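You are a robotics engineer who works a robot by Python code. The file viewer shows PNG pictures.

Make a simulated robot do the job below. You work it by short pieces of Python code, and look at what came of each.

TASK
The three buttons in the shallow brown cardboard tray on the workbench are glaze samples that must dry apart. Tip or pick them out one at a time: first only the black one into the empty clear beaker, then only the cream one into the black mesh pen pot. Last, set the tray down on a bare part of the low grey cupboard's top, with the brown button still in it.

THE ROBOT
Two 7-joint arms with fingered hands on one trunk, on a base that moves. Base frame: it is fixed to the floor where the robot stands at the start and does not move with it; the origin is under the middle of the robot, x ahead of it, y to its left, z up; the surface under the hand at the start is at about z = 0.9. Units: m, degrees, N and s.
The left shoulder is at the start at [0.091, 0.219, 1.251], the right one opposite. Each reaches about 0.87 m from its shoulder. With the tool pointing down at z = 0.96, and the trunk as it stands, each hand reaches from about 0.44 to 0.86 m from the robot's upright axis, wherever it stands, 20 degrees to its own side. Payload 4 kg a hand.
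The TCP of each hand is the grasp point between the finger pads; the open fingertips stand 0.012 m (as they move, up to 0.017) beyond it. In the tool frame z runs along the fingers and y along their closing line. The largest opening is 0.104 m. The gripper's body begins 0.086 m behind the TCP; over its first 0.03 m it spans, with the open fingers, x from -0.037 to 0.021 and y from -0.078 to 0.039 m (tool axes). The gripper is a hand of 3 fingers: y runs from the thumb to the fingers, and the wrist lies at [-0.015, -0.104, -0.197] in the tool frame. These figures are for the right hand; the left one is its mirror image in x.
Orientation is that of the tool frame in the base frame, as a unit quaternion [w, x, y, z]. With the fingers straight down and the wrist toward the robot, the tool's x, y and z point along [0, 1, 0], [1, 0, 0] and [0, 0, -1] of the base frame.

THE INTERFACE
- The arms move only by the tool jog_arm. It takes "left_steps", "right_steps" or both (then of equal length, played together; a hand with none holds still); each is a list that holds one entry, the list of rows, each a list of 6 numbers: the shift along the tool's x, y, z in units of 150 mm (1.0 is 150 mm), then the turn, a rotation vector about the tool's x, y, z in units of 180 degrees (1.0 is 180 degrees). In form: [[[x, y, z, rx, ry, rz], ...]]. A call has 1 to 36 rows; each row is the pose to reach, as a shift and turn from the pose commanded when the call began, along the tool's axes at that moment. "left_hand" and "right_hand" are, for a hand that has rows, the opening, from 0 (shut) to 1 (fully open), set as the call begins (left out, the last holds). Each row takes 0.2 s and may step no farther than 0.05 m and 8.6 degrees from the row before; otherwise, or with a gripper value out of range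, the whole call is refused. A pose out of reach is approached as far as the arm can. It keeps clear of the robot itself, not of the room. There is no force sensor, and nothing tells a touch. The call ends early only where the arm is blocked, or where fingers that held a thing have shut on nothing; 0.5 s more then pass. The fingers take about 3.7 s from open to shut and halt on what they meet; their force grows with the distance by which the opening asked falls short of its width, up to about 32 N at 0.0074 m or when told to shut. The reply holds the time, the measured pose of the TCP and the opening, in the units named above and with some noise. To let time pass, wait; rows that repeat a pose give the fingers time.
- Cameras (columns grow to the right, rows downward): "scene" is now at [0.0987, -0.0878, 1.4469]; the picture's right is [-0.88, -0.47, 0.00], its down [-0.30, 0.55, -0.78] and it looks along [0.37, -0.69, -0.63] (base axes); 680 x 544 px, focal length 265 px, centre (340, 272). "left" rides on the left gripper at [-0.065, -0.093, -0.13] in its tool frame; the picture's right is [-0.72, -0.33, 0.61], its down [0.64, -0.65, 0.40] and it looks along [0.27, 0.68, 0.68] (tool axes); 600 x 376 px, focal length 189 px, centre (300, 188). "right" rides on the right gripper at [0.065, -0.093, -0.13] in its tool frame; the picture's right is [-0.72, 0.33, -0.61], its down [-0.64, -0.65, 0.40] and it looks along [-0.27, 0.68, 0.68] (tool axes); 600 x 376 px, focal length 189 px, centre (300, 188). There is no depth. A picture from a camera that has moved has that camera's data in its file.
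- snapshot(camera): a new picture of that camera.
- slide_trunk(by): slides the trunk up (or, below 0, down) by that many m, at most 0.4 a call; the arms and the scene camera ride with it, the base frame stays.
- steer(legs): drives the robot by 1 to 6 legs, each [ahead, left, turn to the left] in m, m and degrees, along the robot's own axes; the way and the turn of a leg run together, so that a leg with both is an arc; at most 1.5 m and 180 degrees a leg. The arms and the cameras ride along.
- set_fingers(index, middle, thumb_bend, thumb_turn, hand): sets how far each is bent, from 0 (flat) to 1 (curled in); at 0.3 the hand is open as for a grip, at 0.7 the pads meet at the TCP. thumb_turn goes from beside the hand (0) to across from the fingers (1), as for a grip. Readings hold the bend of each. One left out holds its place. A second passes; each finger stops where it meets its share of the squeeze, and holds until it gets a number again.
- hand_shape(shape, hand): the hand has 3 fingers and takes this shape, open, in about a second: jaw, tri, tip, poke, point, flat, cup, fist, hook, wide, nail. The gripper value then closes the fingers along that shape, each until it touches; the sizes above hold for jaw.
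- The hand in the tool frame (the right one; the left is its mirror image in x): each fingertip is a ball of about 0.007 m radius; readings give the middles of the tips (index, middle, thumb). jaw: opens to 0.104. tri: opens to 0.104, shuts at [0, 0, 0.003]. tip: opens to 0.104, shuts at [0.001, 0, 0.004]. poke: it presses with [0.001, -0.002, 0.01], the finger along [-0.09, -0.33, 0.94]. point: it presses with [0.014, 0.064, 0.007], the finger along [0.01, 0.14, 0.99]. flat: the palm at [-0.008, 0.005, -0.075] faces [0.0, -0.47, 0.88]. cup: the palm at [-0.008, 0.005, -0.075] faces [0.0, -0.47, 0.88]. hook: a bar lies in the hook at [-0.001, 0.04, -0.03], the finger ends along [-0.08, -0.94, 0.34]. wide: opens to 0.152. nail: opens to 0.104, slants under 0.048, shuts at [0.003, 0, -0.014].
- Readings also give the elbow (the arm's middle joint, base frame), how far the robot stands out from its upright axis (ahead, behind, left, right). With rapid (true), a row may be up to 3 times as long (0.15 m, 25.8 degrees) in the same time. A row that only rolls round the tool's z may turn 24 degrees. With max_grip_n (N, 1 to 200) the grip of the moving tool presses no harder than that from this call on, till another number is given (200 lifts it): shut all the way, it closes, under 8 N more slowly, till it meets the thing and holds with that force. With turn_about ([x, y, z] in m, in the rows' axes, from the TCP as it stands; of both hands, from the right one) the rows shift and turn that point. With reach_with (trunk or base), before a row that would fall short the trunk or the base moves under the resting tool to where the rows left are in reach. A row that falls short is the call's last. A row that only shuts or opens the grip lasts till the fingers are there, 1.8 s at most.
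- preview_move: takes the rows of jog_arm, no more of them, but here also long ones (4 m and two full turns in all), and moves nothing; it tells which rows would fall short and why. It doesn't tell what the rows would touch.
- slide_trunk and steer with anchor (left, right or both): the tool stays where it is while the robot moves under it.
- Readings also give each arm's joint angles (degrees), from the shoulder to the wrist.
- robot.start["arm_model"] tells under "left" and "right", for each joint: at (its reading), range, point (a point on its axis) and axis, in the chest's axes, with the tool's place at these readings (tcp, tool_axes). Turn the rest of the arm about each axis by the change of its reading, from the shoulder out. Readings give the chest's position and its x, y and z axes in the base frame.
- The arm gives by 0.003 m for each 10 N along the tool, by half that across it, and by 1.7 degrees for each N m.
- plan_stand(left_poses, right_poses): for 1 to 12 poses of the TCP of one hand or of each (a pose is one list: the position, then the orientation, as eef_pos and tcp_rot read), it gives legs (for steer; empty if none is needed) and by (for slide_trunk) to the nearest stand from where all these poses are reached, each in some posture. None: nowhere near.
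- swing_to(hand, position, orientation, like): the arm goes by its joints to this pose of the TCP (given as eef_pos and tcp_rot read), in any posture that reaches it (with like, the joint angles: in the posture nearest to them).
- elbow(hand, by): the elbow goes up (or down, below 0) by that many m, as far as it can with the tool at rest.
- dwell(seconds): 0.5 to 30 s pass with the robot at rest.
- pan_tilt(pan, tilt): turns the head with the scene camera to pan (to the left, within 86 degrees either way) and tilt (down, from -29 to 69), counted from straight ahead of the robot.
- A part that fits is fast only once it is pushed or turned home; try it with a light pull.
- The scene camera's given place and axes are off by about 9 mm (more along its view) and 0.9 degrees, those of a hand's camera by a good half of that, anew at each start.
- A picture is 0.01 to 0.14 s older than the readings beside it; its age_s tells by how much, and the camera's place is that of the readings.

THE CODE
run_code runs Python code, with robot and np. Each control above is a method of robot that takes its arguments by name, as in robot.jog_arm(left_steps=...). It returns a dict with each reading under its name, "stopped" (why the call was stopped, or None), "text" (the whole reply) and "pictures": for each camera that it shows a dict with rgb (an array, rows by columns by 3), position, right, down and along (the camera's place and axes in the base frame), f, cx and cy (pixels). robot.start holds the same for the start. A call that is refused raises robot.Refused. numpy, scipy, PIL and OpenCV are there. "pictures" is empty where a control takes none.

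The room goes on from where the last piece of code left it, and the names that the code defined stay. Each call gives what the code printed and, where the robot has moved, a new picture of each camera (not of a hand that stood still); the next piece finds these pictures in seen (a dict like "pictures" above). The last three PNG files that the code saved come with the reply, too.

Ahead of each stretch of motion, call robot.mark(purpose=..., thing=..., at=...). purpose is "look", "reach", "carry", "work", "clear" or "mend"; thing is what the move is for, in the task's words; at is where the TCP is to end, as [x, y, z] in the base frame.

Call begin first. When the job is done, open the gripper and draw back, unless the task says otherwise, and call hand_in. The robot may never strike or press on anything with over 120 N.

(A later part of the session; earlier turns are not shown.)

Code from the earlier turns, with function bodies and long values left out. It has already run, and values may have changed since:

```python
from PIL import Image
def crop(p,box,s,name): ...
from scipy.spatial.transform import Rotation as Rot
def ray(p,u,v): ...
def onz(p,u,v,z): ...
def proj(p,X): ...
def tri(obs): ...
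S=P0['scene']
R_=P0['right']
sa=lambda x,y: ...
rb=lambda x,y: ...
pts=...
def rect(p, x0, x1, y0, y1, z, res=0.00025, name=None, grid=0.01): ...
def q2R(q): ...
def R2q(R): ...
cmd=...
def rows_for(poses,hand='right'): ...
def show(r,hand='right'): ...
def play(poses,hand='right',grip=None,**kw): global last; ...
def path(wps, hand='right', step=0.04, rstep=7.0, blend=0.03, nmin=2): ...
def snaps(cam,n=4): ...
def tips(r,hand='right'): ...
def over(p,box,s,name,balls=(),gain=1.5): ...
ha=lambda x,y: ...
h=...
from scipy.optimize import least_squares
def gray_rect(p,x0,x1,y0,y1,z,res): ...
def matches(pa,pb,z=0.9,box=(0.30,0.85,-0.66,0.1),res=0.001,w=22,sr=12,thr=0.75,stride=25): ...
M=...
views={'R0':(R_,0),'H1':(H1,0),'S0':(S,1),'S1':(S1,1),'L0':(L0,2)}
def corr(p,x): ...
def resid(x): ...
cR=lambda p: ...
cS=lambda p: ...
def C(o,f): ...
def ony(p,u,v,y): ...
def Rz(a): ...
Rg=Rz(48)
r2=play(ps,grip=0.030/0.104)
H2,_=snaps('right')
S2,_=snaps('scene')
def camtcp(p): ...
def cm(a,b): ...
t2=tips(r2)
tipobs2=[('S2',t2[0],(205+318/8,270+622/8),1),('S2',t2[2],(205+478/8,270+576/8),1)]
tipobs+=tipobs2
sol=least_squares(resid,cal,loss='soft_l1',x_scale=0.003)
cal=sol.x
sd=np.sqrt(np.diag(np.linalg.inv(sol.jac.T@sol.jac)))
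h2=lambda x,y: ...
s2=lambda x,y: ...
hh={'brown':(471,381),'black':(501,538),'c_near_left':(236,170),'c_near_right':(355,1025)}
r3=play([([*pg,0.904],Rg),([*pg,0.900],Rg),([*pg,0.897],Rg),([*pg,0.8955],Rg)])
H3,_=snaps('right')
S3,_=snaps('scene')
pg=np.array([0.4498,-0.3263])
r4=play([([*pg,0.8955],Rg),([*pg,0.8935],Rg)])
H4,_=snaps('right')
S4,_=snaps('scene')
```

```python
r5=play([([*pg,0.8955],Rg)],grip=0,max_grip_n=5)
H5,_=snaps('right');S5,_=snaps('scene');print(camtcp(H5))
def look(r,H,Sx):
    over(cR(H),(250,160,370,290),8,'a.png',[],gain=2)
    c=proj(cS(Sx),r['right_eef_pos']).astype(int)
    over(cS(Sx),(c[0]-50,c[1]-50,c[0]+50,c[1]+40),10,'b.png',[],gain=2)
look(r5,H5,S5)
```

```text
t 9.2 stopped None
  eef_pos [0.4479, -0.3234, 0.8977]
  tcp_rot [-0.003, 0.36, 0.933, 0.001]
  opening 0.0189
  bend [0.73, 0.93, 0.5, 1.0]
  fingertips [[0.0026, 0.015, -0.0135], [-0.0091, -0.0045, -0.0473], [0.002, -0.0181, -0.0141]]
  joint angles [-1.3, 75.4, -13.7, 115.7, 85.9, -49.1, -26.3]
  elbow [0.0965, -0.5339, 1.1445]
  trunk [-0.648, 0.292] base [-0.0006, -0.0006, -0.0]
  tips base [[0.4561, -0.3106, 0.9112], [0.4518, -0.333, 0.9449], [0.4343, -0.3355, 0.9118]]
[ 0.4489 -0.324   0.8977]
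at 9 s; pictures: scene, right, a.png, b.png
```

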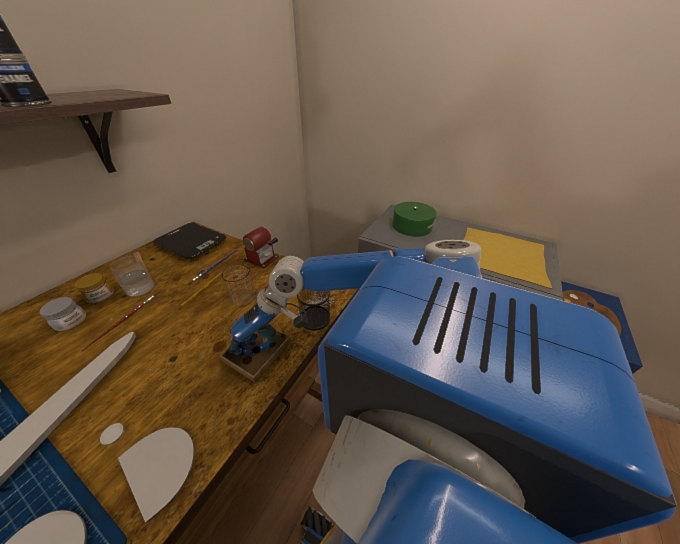

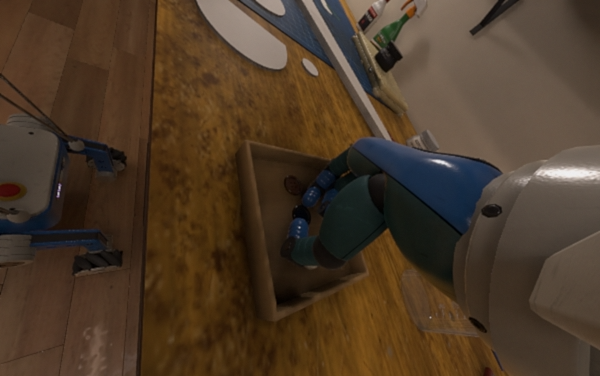

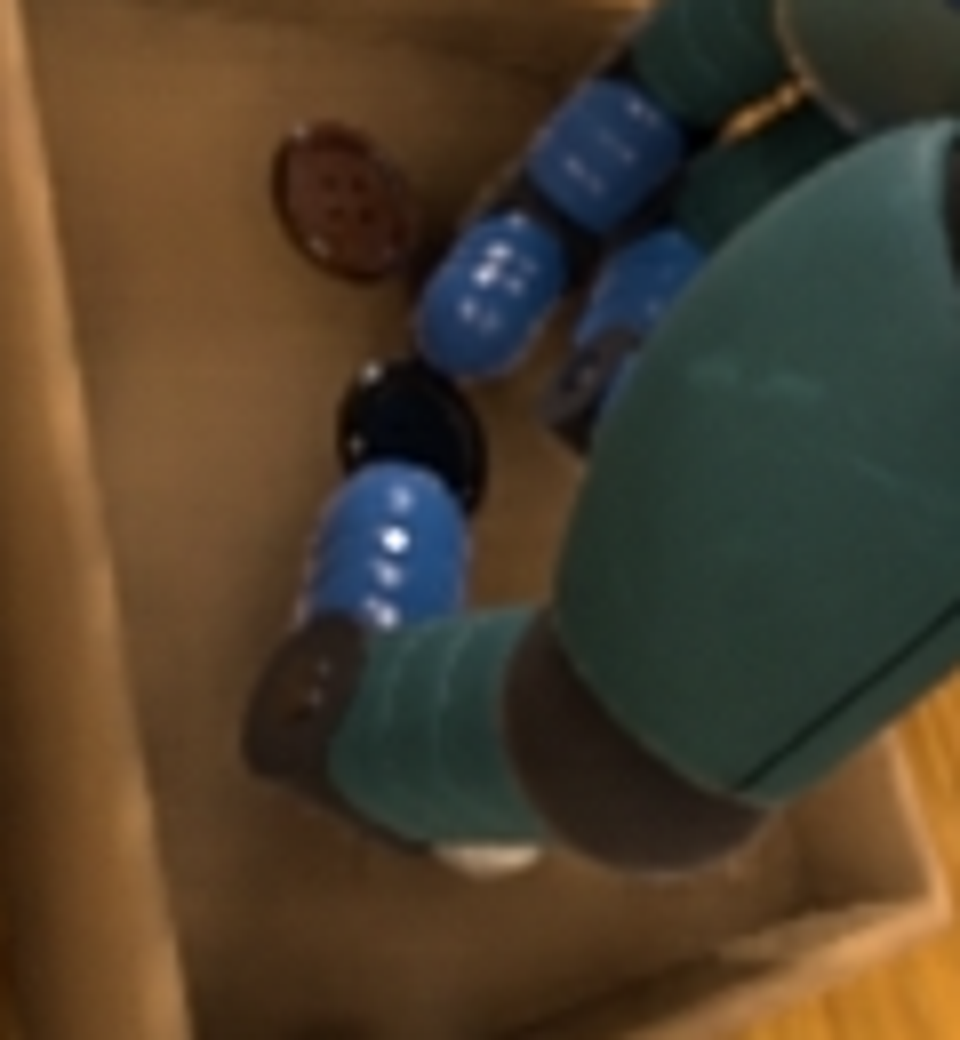

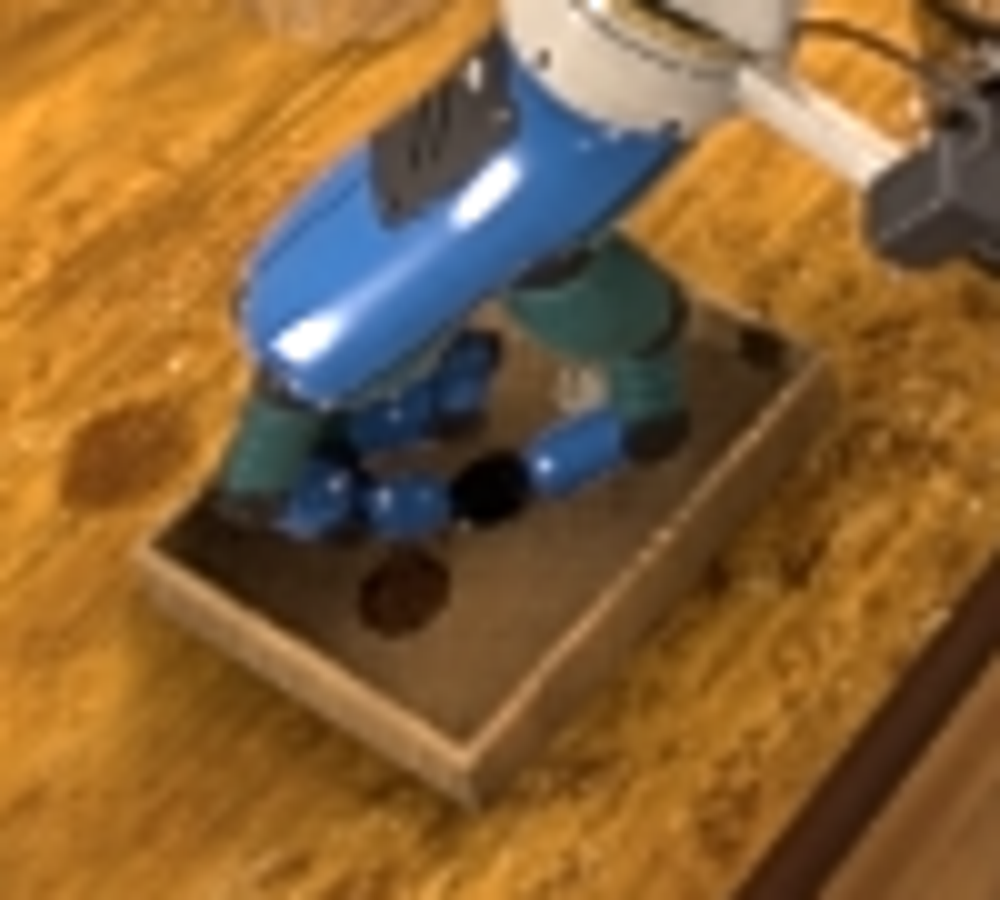

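```python
robot.mark(purpose='carry',thing='black button',at=[0.604,-0.443,0.99])
r6=play([([*pg,0.8955+0.008*i],Rg) for i in range(1,6)])
H6,_=snaps('right');S6,_=snaps('scene');print(camtcp(H6))
look(r6,H6,S6)
a=rect(cS(S),0.54,0.67,-0.51,-0.38,0.996);b=rect(cR(R_),0.54,0.67,-0.51,-0.38,0.996)
a2=rect(cS(S),0.31,0.44,-0.54,-0.41,1.0);b2=rect(cR(R_),0.31,0.44,-0.54,-0.41,1.0)
Image.fromarray(np.vstack([np.hstack([a[:520,:520],b[:520,:520]]),np.hstack([a2[:520,:520],b2[:520,:520]])])).save('c.png')
```

```text
t 10.7 stopped None
  eef_pos [0.448, -0.3237, 0.937]
  tcp_rot [-0.002, 0.36, 0.933, 0.0]
  opening 0.016
  bend [0.73, 0.99, 0.5, 1.0]
  fingertips [[0.0026, 0.015, -0.0135], [-0.009, -0.0035, -0.0562], [0.0021, -0.0176, -0.0151]]
  joint angles [-1.6, 79.4, -9.1, 118.3, 89.9, -51.3, -24.2]
  elbow [0.0947, -0.5381, 1.1665]
  trunk [-0.648, 0.292] base [-0.0006, -0.0006, -0.0]
  tips base [[0.4562, -0.3109, 0.9505], [0.4525, -0.3324, 0.9932], [0.4347, -0.3353, 0.9521]]
[ 0.4494 -0.3247  0.9377]
at 11 s; pictures: scene, right, a.png, b.png, c.png
```

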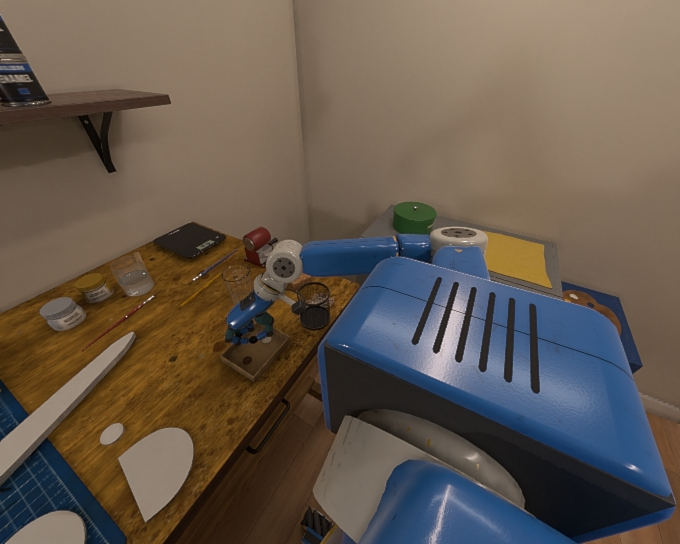

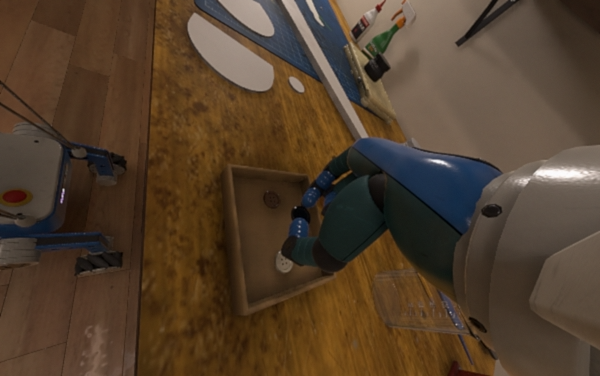

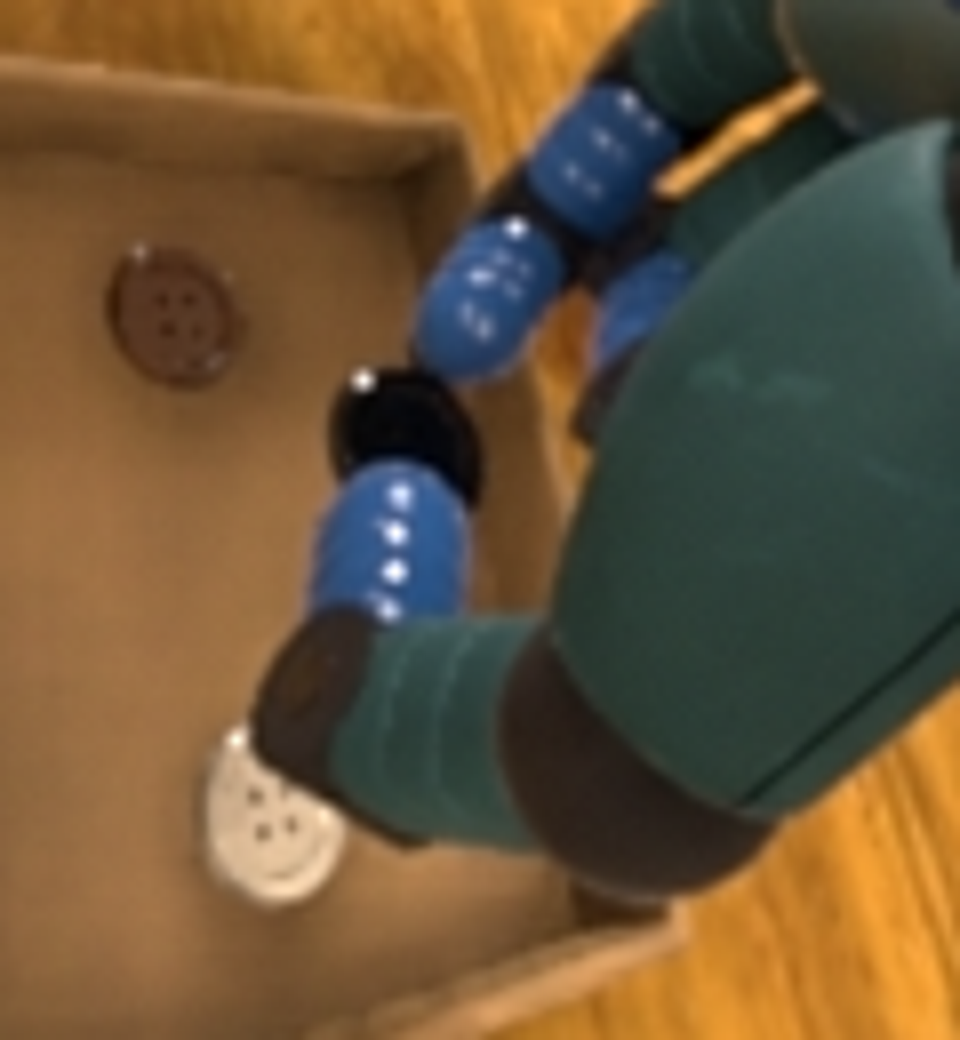

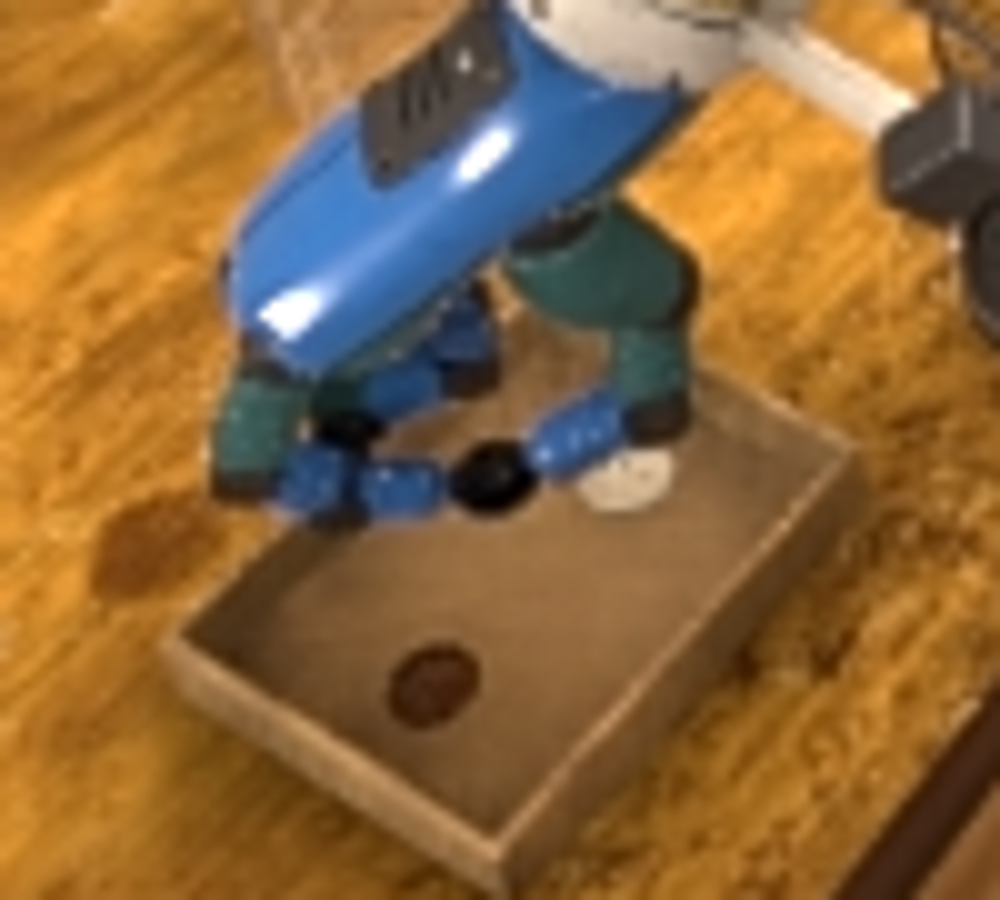

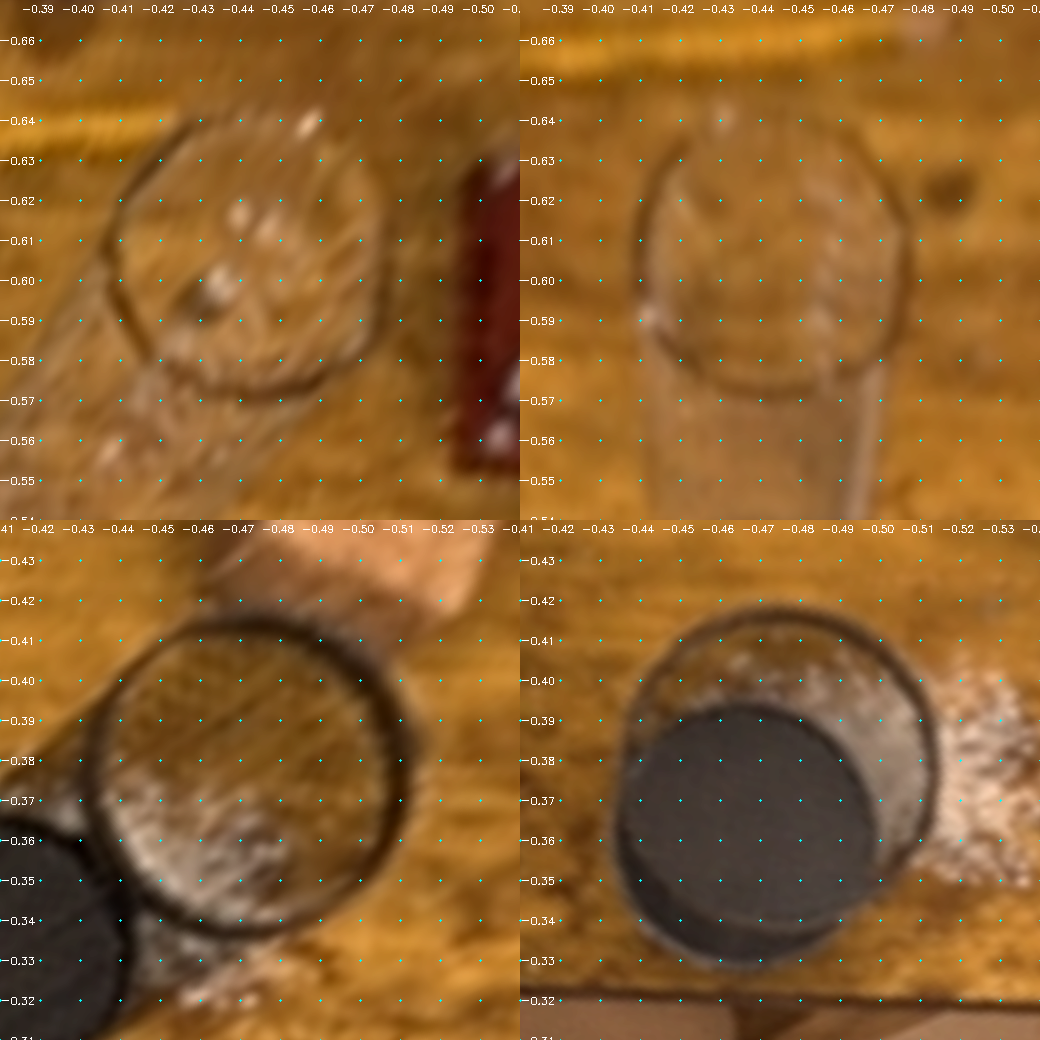

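```python
pb=np.array([0.605,-0.443,0])-Rg.apply([0.0025,-0.001,0])
ps=path([([0.475,-0.345,1.02],Rg),([pb[0]-0.01,pb[1]+0.008,1.025],Rg),([pb[0],pb[1],0.996],Rg)],step=0.025,blend=0.04)
print(np.array([p for p,_ in ps]))
robot.mark(purpose='carry',thing='black button',at=[float(pb[0]),float(pb[1]),0.996])
r7=play(ps)
H7,_=snaps('right');S7,_=snaps('scene');print(camtcp(H7))
look(r7,H7,S7)
a=rect(cS(S7),0.54,0.67,-0.51,-0.38,0.998);b=rect(cR(H7),0.54,0.67,-0.51,-0.38,0.998)
Image.fromarray(np.hstack([a,b])).save('c.png')
```

```text
[[ 0.4531 -0.3288  0.9467]
 [ 0.4598 -0.3337  0.9691]
 [ 0.4668 -0.3389  0.9909]
 [ 0.4768 -0.3463  1.0075]
 [ 0.4906 -0.3565  1.0176]
 [ 0.508  -0.3695  1.0213]
 [ 0.5272 -0.3837  1.0221]
 [ 0.5463 -0.3979  1.0229]
 [ 0.5655 -0.4122  1.0237]
 [ 0.5847 -0.4264  1.0245]
 [ 0.5995 -0.4376  1.0169]
 [ 0.6053 -0.4421  1.0026]
 [ 0.6075 -0.4439  0.996 ]]
t 13.8 stopped None
  eef_pos [0.6066, -0.441, 0.9948]
  tcp_rot [-0.001, 0.359, 0.933, -0.001]
  opening 0.016
  bend [0.73, 0.99, 0.5, 1.0]
  fingertips [[0.0026, 0.015, -0.0135], [-0.009, -0.0035, -0.0562], [0.0021, -0.0176, -0.0151]]
  joint angles [35.3, 67.4, -19.5, 71.4, 97.3, -74.1, -49.4]
  elbow [0.2279, -0.4985, 1.1563]
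  trunk [-0.648, 0.292] base [-0.0006, -0.0006, -0.0]
  tips base [[0.6148, -0.4281, 1.0083], [0.6111, -0.4496, 1.051], [0.5933, -0.4526, 1.0099]]
[ 0.6078 -0.4429  0.994 ]
at 14 s; pictures: scene, right, a.png, b.png, c.png
```

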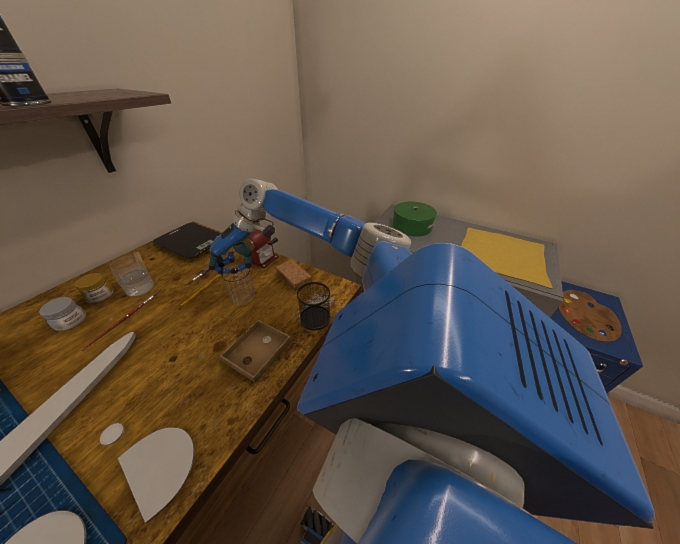

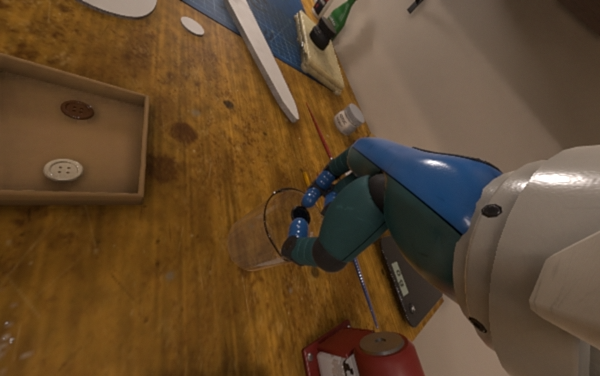

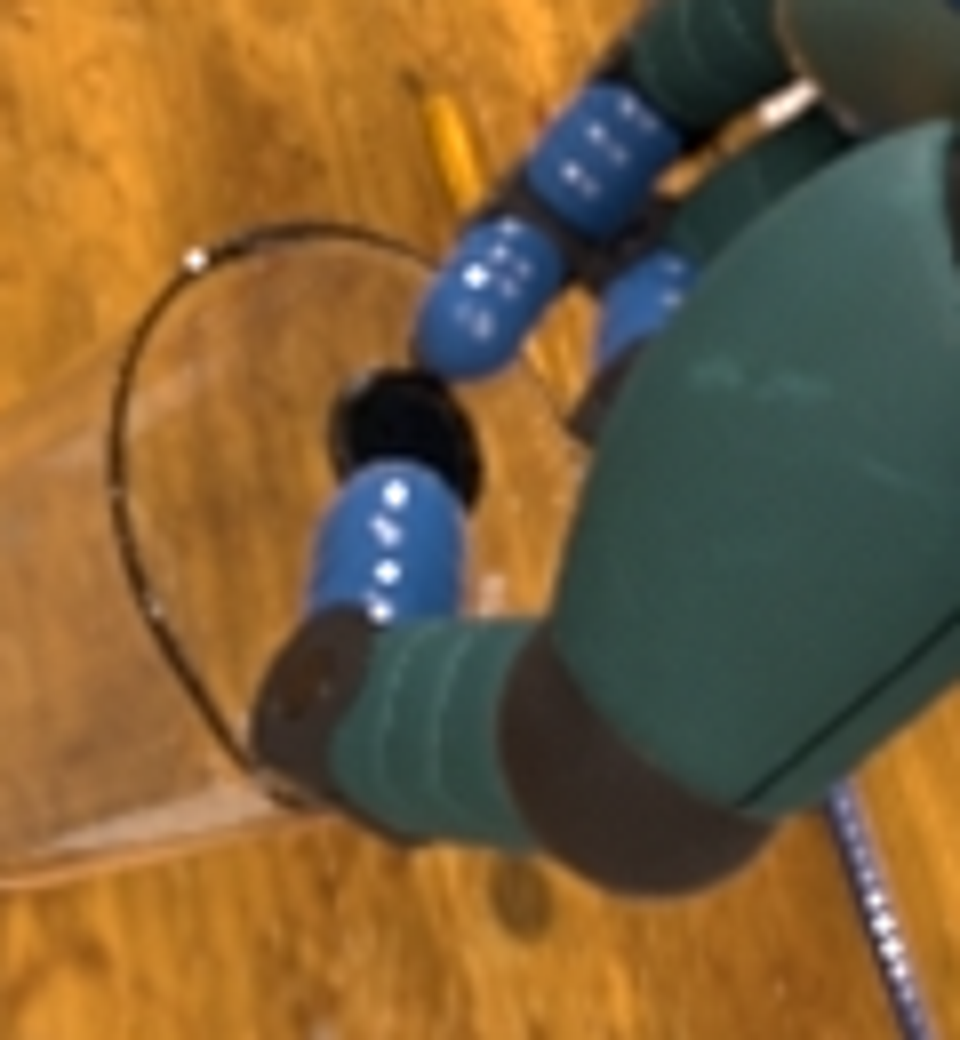

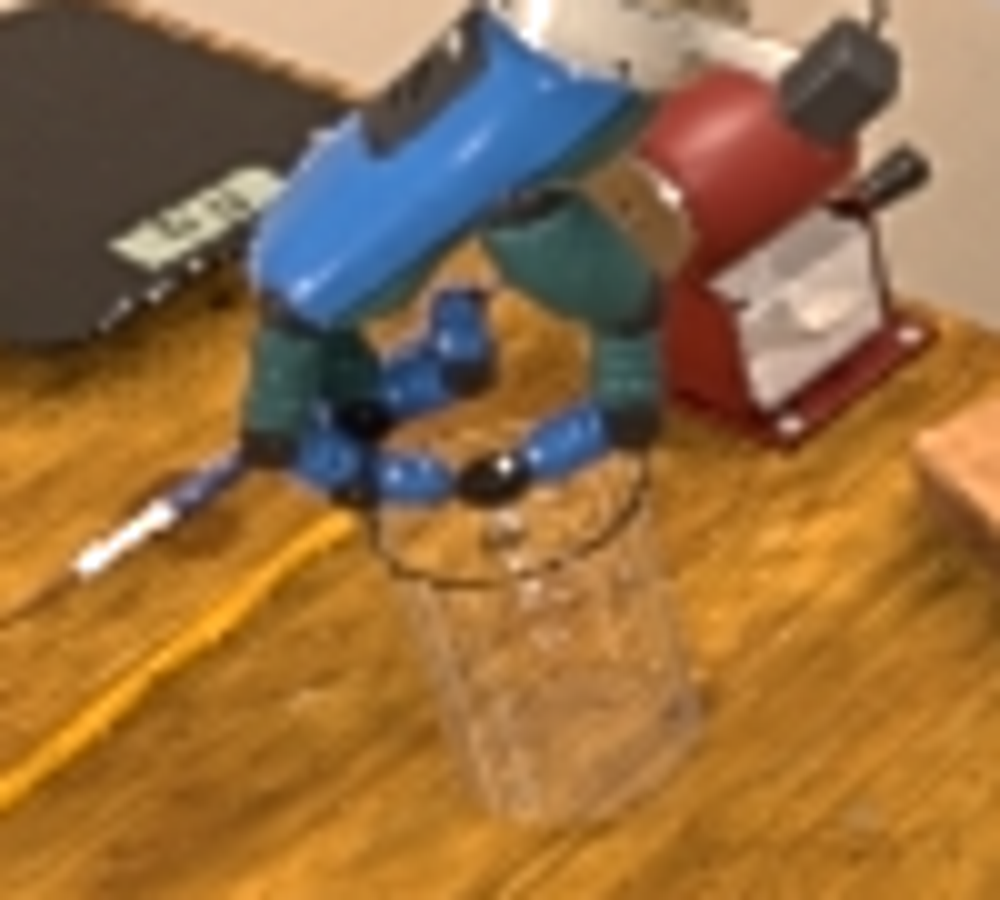

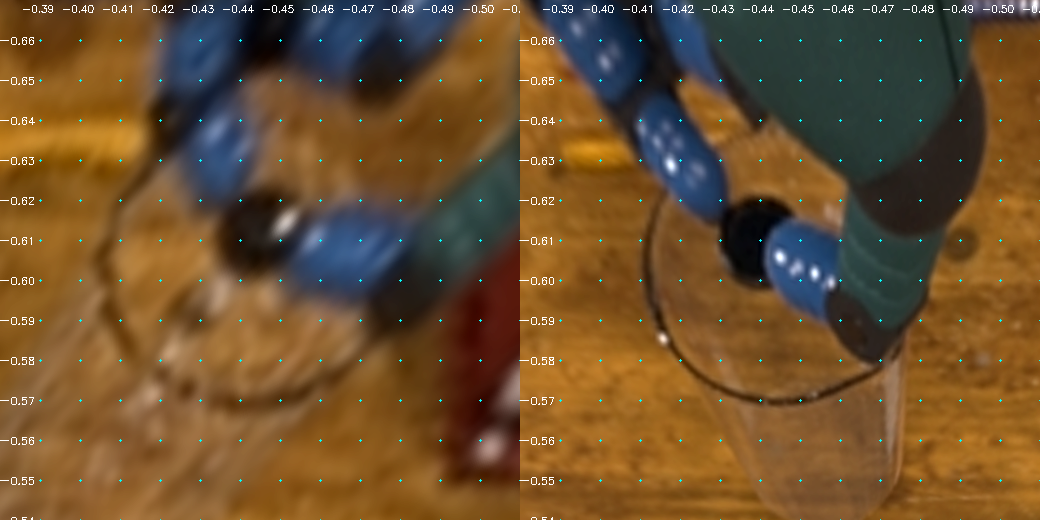

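```python
robot.mark(purpose='clear',thing='black button',at=[float(pb[0]),float(pb[1]),0.996])
r8=play([(cmd['right'][0],Rg)],grip=0.034/0.104)
H8,_=snaps('right');S8,_=snaps('scene');print(camtcp(H8))
over(cR(H8),(210,160,350,290),7,'a.png',[],gain=2)
over(cS(S8),(190,230,340,390),6,'b.png',[],gain=2)
a=rect(cS(S8),0.38,0.52,-0.41,-0.24,0.9078);b=rect(cR(H8),0.38,0.52,-0.41,-0.24,0.9078)
a2=rect(cS(S8),0.38,0.52,-0.41,-0.24,0.9225);b2=rect(cR(H8),0.38,0.52,-0.41,-0.24,0.9225)
Image.fromarray(np.vstack([np.hstack([a,b]),np.hstack([a2,b2])])).save('c.png')
```

```text
t 15.0 stopped None
  eef_pos [0.6066, -0.4421, 0.9965]
  tcp_rot [-0.001, 0.36, 0.933, -0.001]
  opening 0.034
  bend [0.68, 0.94, 0.49, 1.0]
  fingertips [[0.0023, 0.0235, -0.0125], [-0.0092, -0.0037, -0.0473], [0.0007, -0.025, -0.015]]
  joint angles [35.2, 67.4, -19.5, 71.3, 97.3, -74.1, -49.5]
  elbow [0.2279, -0.4985, 1.1563]
  trunk [-0.648, 0.292] base [-0.0006, -0.0006, -0.0]
  tips base [[0.6207, -0.4231, 1.0089], [0.6111, -0.451, 1.0438], [0.5893, -0.4601, 1.0116]]
[ 0.6078 -0.4414  0.9956]
at 15 s; pictures: scene, right, a.png, b.png, c.png
```

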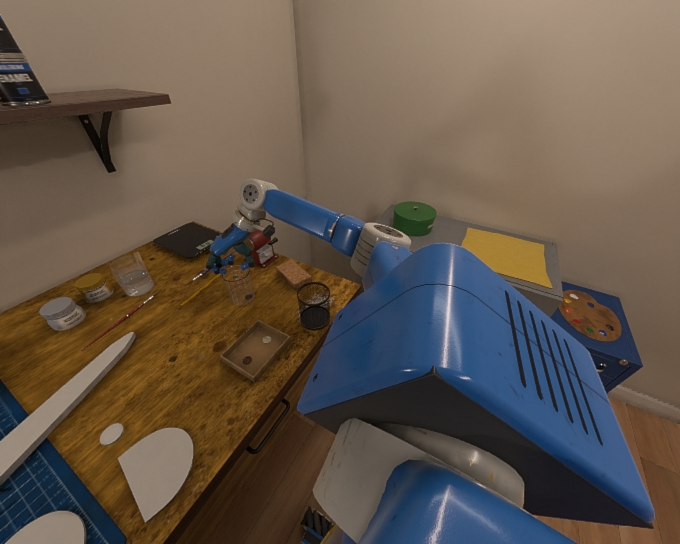

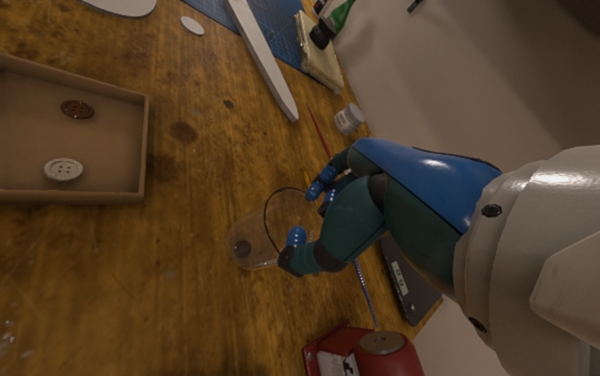

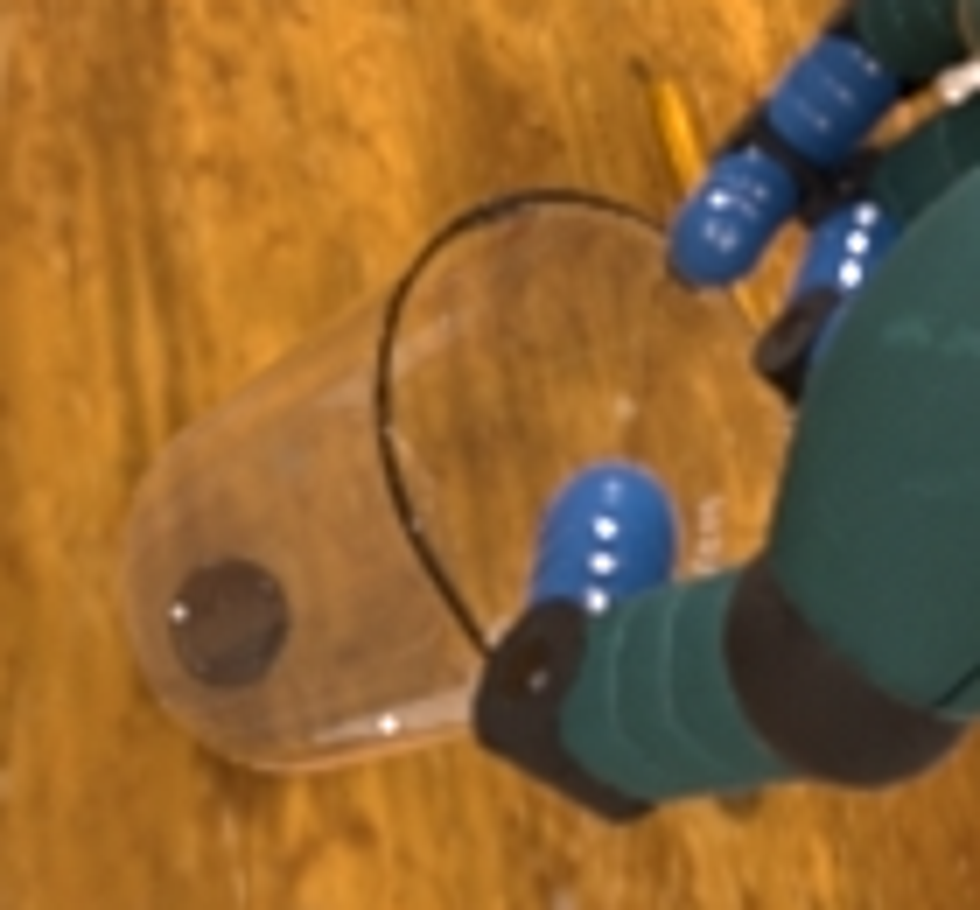

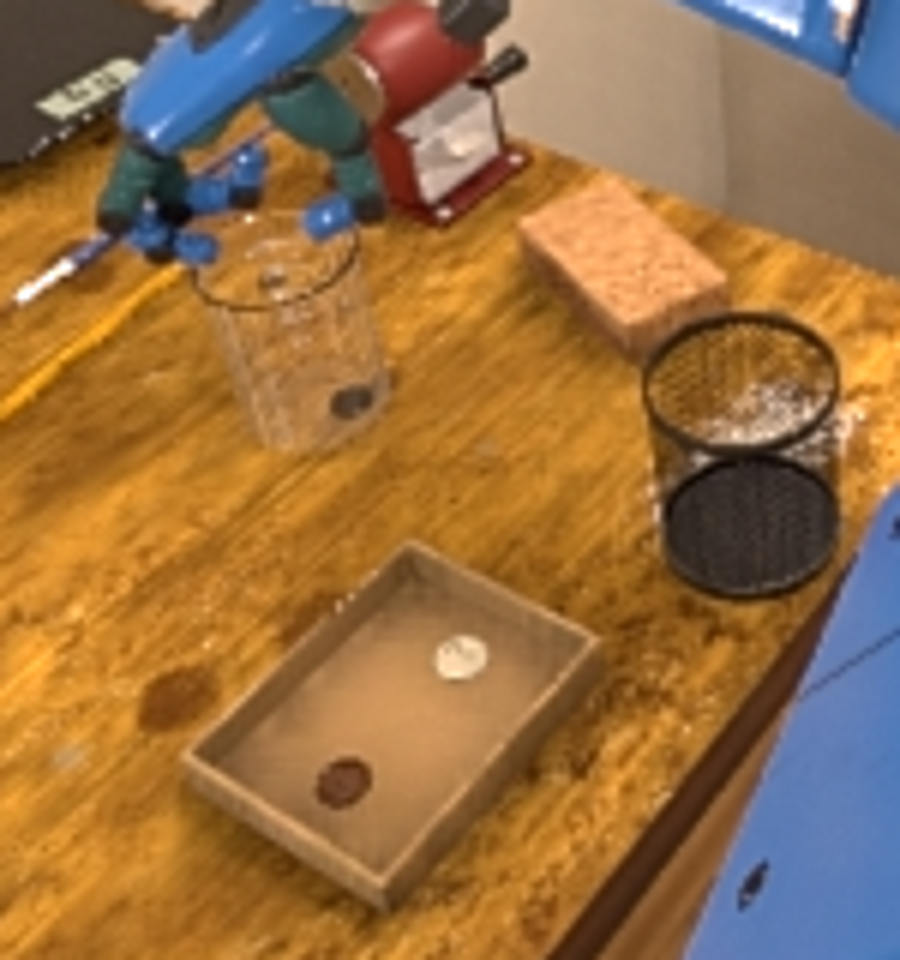

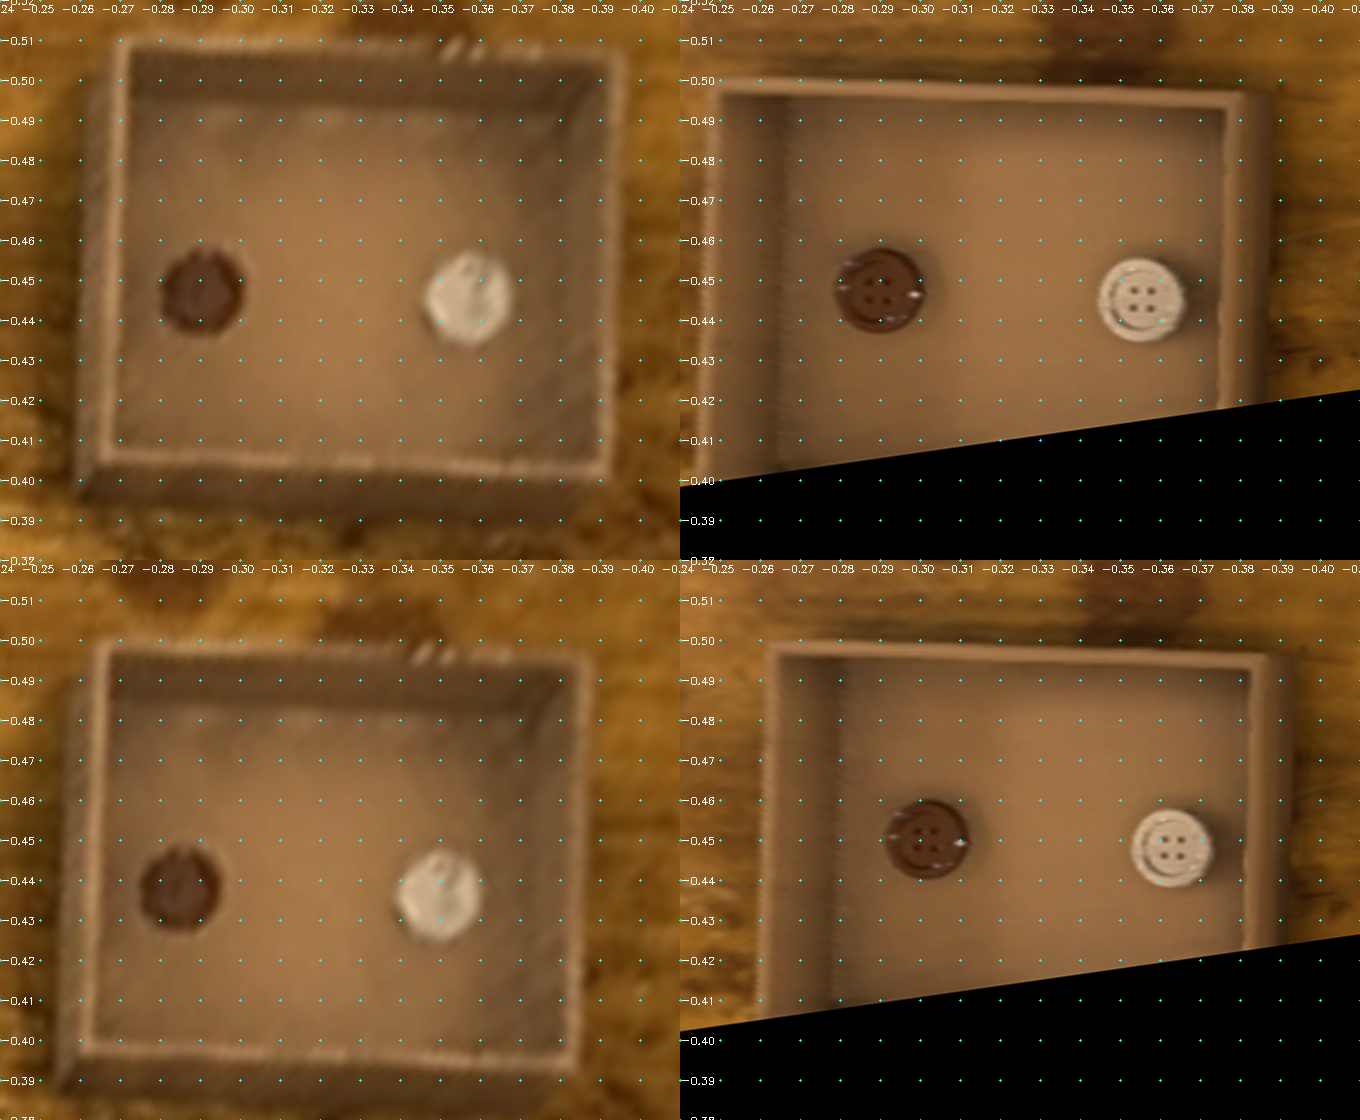

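```python
def totool(X,H):
    Rt=Rot.from_matrix(np.array([H['right'],H['down'],H['along']]).T@np.array([[-0.7201,0.3267,-0.6121],[-0.6399,-0.6537,0.4039],[-0.2682,0.6826,0.6798]]))
    return Rt.inv().apply(X-camtcp(H))
for r,H,Sx,sp in [(r7,H7,S7,{'btn':(492,479),'disc':(632,430),'dip':(368,474),'itip':(425,481),'ttip':(553,455),'pip':(268,450)}),(r6,H6,S6,{'btn':(491,477),'disc':(660,424),'dip':(356,492),'itip':(418,489),'ttip':(558,447),'pip':(248,486)})]:
    c=proj(cS(Sx),r['right_eef_pos']).astype(int)
    hp={'btn':(406,448),'disc':(305,683),'dip':(535,222),'itip':(465,330),'ttip':(395,530),'pip':(640,62)}
    for k in sp:
        X,e=tri([(cR(H),250+hp[k][0]/8,160+hp[k][1]/8),(cS(Sx),c[0]-50+sp[k][0]/10,c[1]-50+sp[k][1]/10)]);print(k,totool(X,H),e)
for k,(a,b) in {'disc':((535,678),(370,208)),'dip':((765,148),(172,246)),'pip':((860,35),(115,220))}.items():
    X,e=tri([(cR(H8),210+a[0]/7,160+a[1]/7),(cS(S8),190+b[0]/6,230+b[1]/6)]);print('open',k,totool(X,H8),e)
over(cR(H7),(270,195,340,280),12,'a.png',[],gain=3)
over(cR(H7),(285,135,385,225),11,'b.png',[],gain=3)
over(cS(S6),(220,300,285,350),16,'c.png',[],gain=3)
```

```text
btn [ 0.0031  0.0003 -0.0092] [0.001, 0.001]
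disc [ 0.0098 -0.0378 -0.0213] [0.0007, 0.0007]
dip [ 0.0054  0.0291 -0.0214] [0.0, 0.0]
itip [ 0.0039  0.0163 -0.0135] [0.0009, 0.0009]
ttip [ 0.0049 -0.0157 -0.0157] [0.0004, 0.0004]
pip [ 0.007   0.0493 -0.0354] [0.0005, 0.0005]
btn [ 0.0025  0.0006 -0.0083] [0.0009, 0.0009]
disc [ 0.0101 -0.0383 -0.0212] [0.0002, 0.0002]
dip [ 0.0062  0.0281 -0.0219] [0.0004, 0.0004]
itip [ 0.0039  0.0161 -0.0131] [0.0005, 0.0005]
ttip [ 0.0045 -0.0152 -0.0158] [0.0002, 0.0002]
pip [ 0.0081  0.0477 -0.0356] [0.0005, 0.0005]
open disc [ 0.0093 -0.0475 -0.0231] [0.0003, 0.0003]
open dip [ 0.0075  0.0355 -0.0231] [0.001, 0.001]
open pip [ 0.0061  0.0528 -0.0384] [0.0012, 0.0012]
at 15 s; pictures: a.png, b.png, c.png
```

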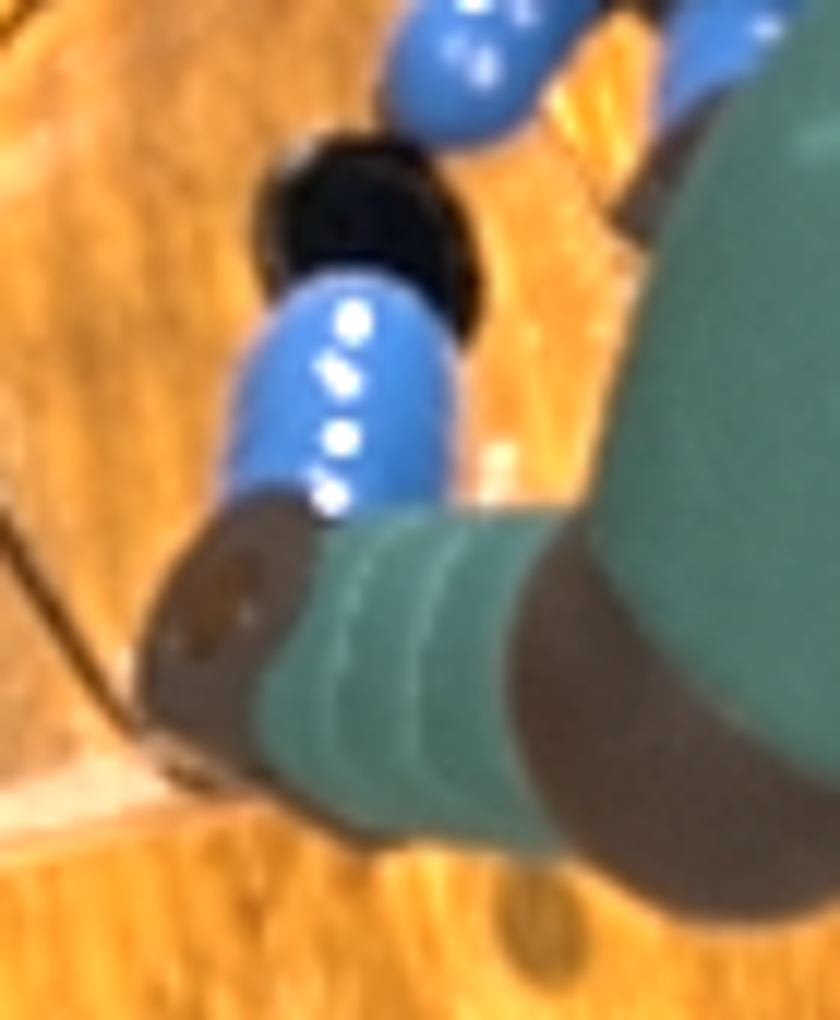

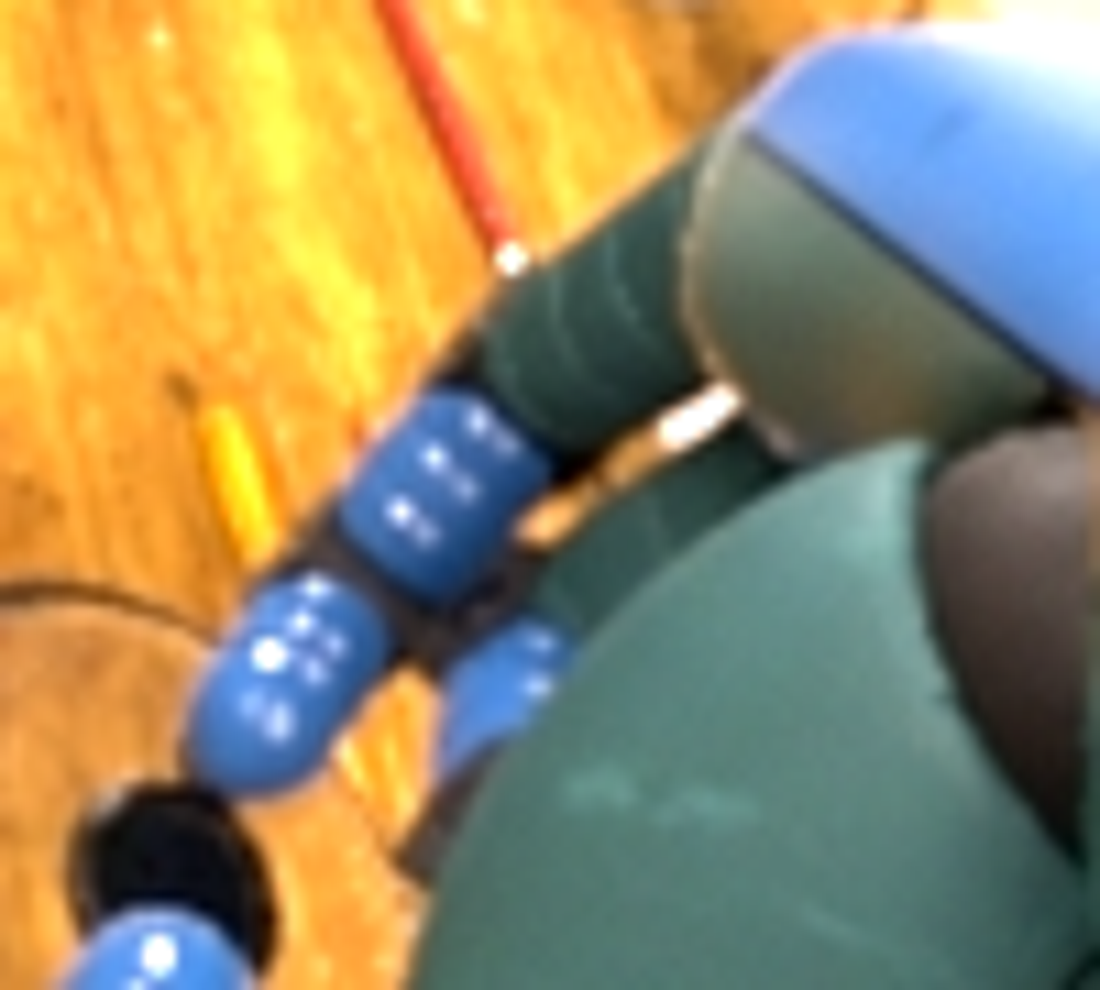

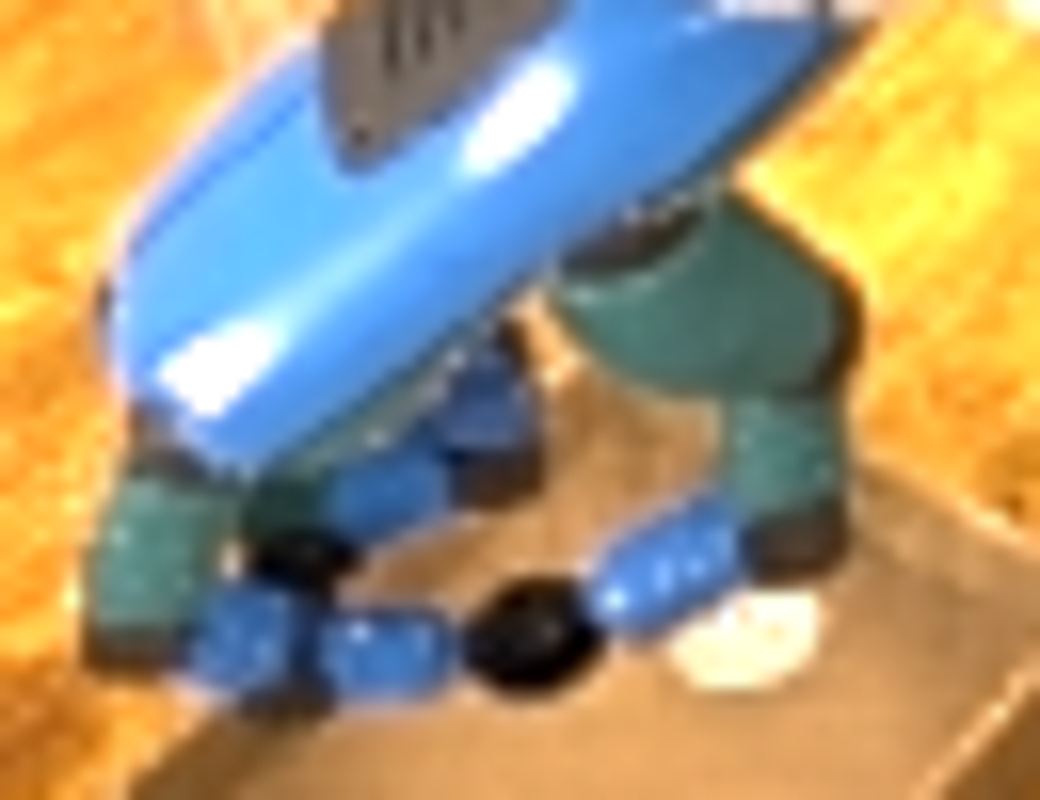

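```python
cream=np.array([0.4452,-0.3562,0.9045])
ta=np.radians(-2.2);ex=np.array([np.cos(ta),np.sin(ta),0]);ey=np.array([-np.sin(ta),np.cos(ta),0])
def handballs(ct,ci):
    # relative to the grasp point at floor level (tool 0.003,0.0004,-0.007)
    o=np.array([0.003,0.0004,-0.007]);B=[]
    tt=np.array([0.002,-0.0175-ct,-0.0148]);tj=np.array([0.0007,-0.0395-ct*1.1,-0.0215]);tm=np.array([-0.003,-0.047-ct*0.8,-0.053])
    it=np.array([0.003,0.0158+ci,-0.0135]);dp=np.array([0.006,0.0286+ci*0.85,-0.0218]);pp=np.array([0.0075,0.0485+ci*0.55,-0.036])
    for a,b,ra,rb_,n in [(tt,tj,0.007,0.008,'t'),(tj,tm,0.008,0.009,'t'),(it,dp,0.006,0.0065,'i'),(dp,pp,0.0068,0.0075,'i')]:
        for s in np.linspace(0,1,9): B.append((a+(b-a)*s-o,ra+(rb_-ra)*s,n))
    for sx in (-0.0045,0.0045):
        for an in np.radians(np.arange(0,360,30)): B.append((tj+np.array([sx,0.004*np.cos(an),0.004*np.sin(an)])-o,0.004,'t'))
    return np.array([b[0] for b in B]),np.array([b[1] for b in B]),np.array([b[2]=='t' for b in B])
def clear(th,lean,ct,ci,off=(0,0)):
    Pb,rad,ist=handballs(ct,ci);Rr=Rz(th)*Rot.from_euler('y',lean,degrees=True);W=Rr.apply(Pb)
    u=W@ex+off[0];v=W@ey+off[1];hz=np.maximum(W[:,2]-0.018,0)
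    d=np.stack([u+0.0487,0.0485-u,v+0.0258],1)
    dd=np.where(d>0,np.hypot(d,hz[:,None]),np.where(hz[:,None]>0,hz[:,None],d))-rad[:,None]
    return dd[ist].min(),dd[~ist].min()
print((Rz(-30)*Rot.from_euler('y',-10,degrees=True)).apply([0,0,-1]))
for lean in (0,-8,-15,-22):
    print('lean',lean,' '.join('%d:(%.1f,%.1f)'%(th,*(1000*np.array(clear(th,lean,0.0035,0.0035)))) for th in range(0,-56,-5)))
```

```text
[0.0868 0.1504 0.9848]
lean 0 0:(-3.8,0.8) -5:(-4.0,0.6) -10:(-3.9,0.6) -15:(-3.5,0.8) -20:(-2.8,1.2) -25:(-2.0,1.7) -30:(-0.7,2.6) -35:(0.9,0.8) -40:(2.8,-1.6) -45:(5.0,-3.8) -50:(7.6,-5.5) -55:(10.4,-6.6)
lean -8 0:(-3.9,0.2) -5:(-3.9,-0.1) -10:(-3.5,-0.3) -15:(-2.9,-0.2) -20:(-2.2,-0.0) -25:(-1.1,0.3) -30:(0.3,0.9) -35:(2.0,1.8) -40:(4.1,-0.1) -45:(6.5,-2.7) -50:(9.1,-4.8) -55:(12.1,-6.2)
lean -15 0:(-4.0,-0.7) -5:(-3.8,-1.2) -10:(-3.3,-1.4) -15:(-2.5,-1.5) -20:(-1.6,-1.4) -25:(-0.4,-1.2) -30:(1.1,-0.8) -35:(3.0,-0.1) -40:(5.2,0.8) -45:(7.8,-1.8) -50:(10.5,-4.2) -55:(13.5,-6.3)
lean -22 0:(-4.1,-1.8) -5:(-3.7,-2.5) -10:(-3.0,-2.9) -15:(-2.1,-3.1) -20:(-1.0,-3.1) -25:(0.3,-3.0) -30:(2.1,-2.7) -35:(4.1,-2.2) -40:(6.4,-1.4) -45:(9.0,-1.0) -50:(11.8,-3.8) -55:(14.9,-6.1)
at 15 s; pictures: none, as the robot has not moved
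```

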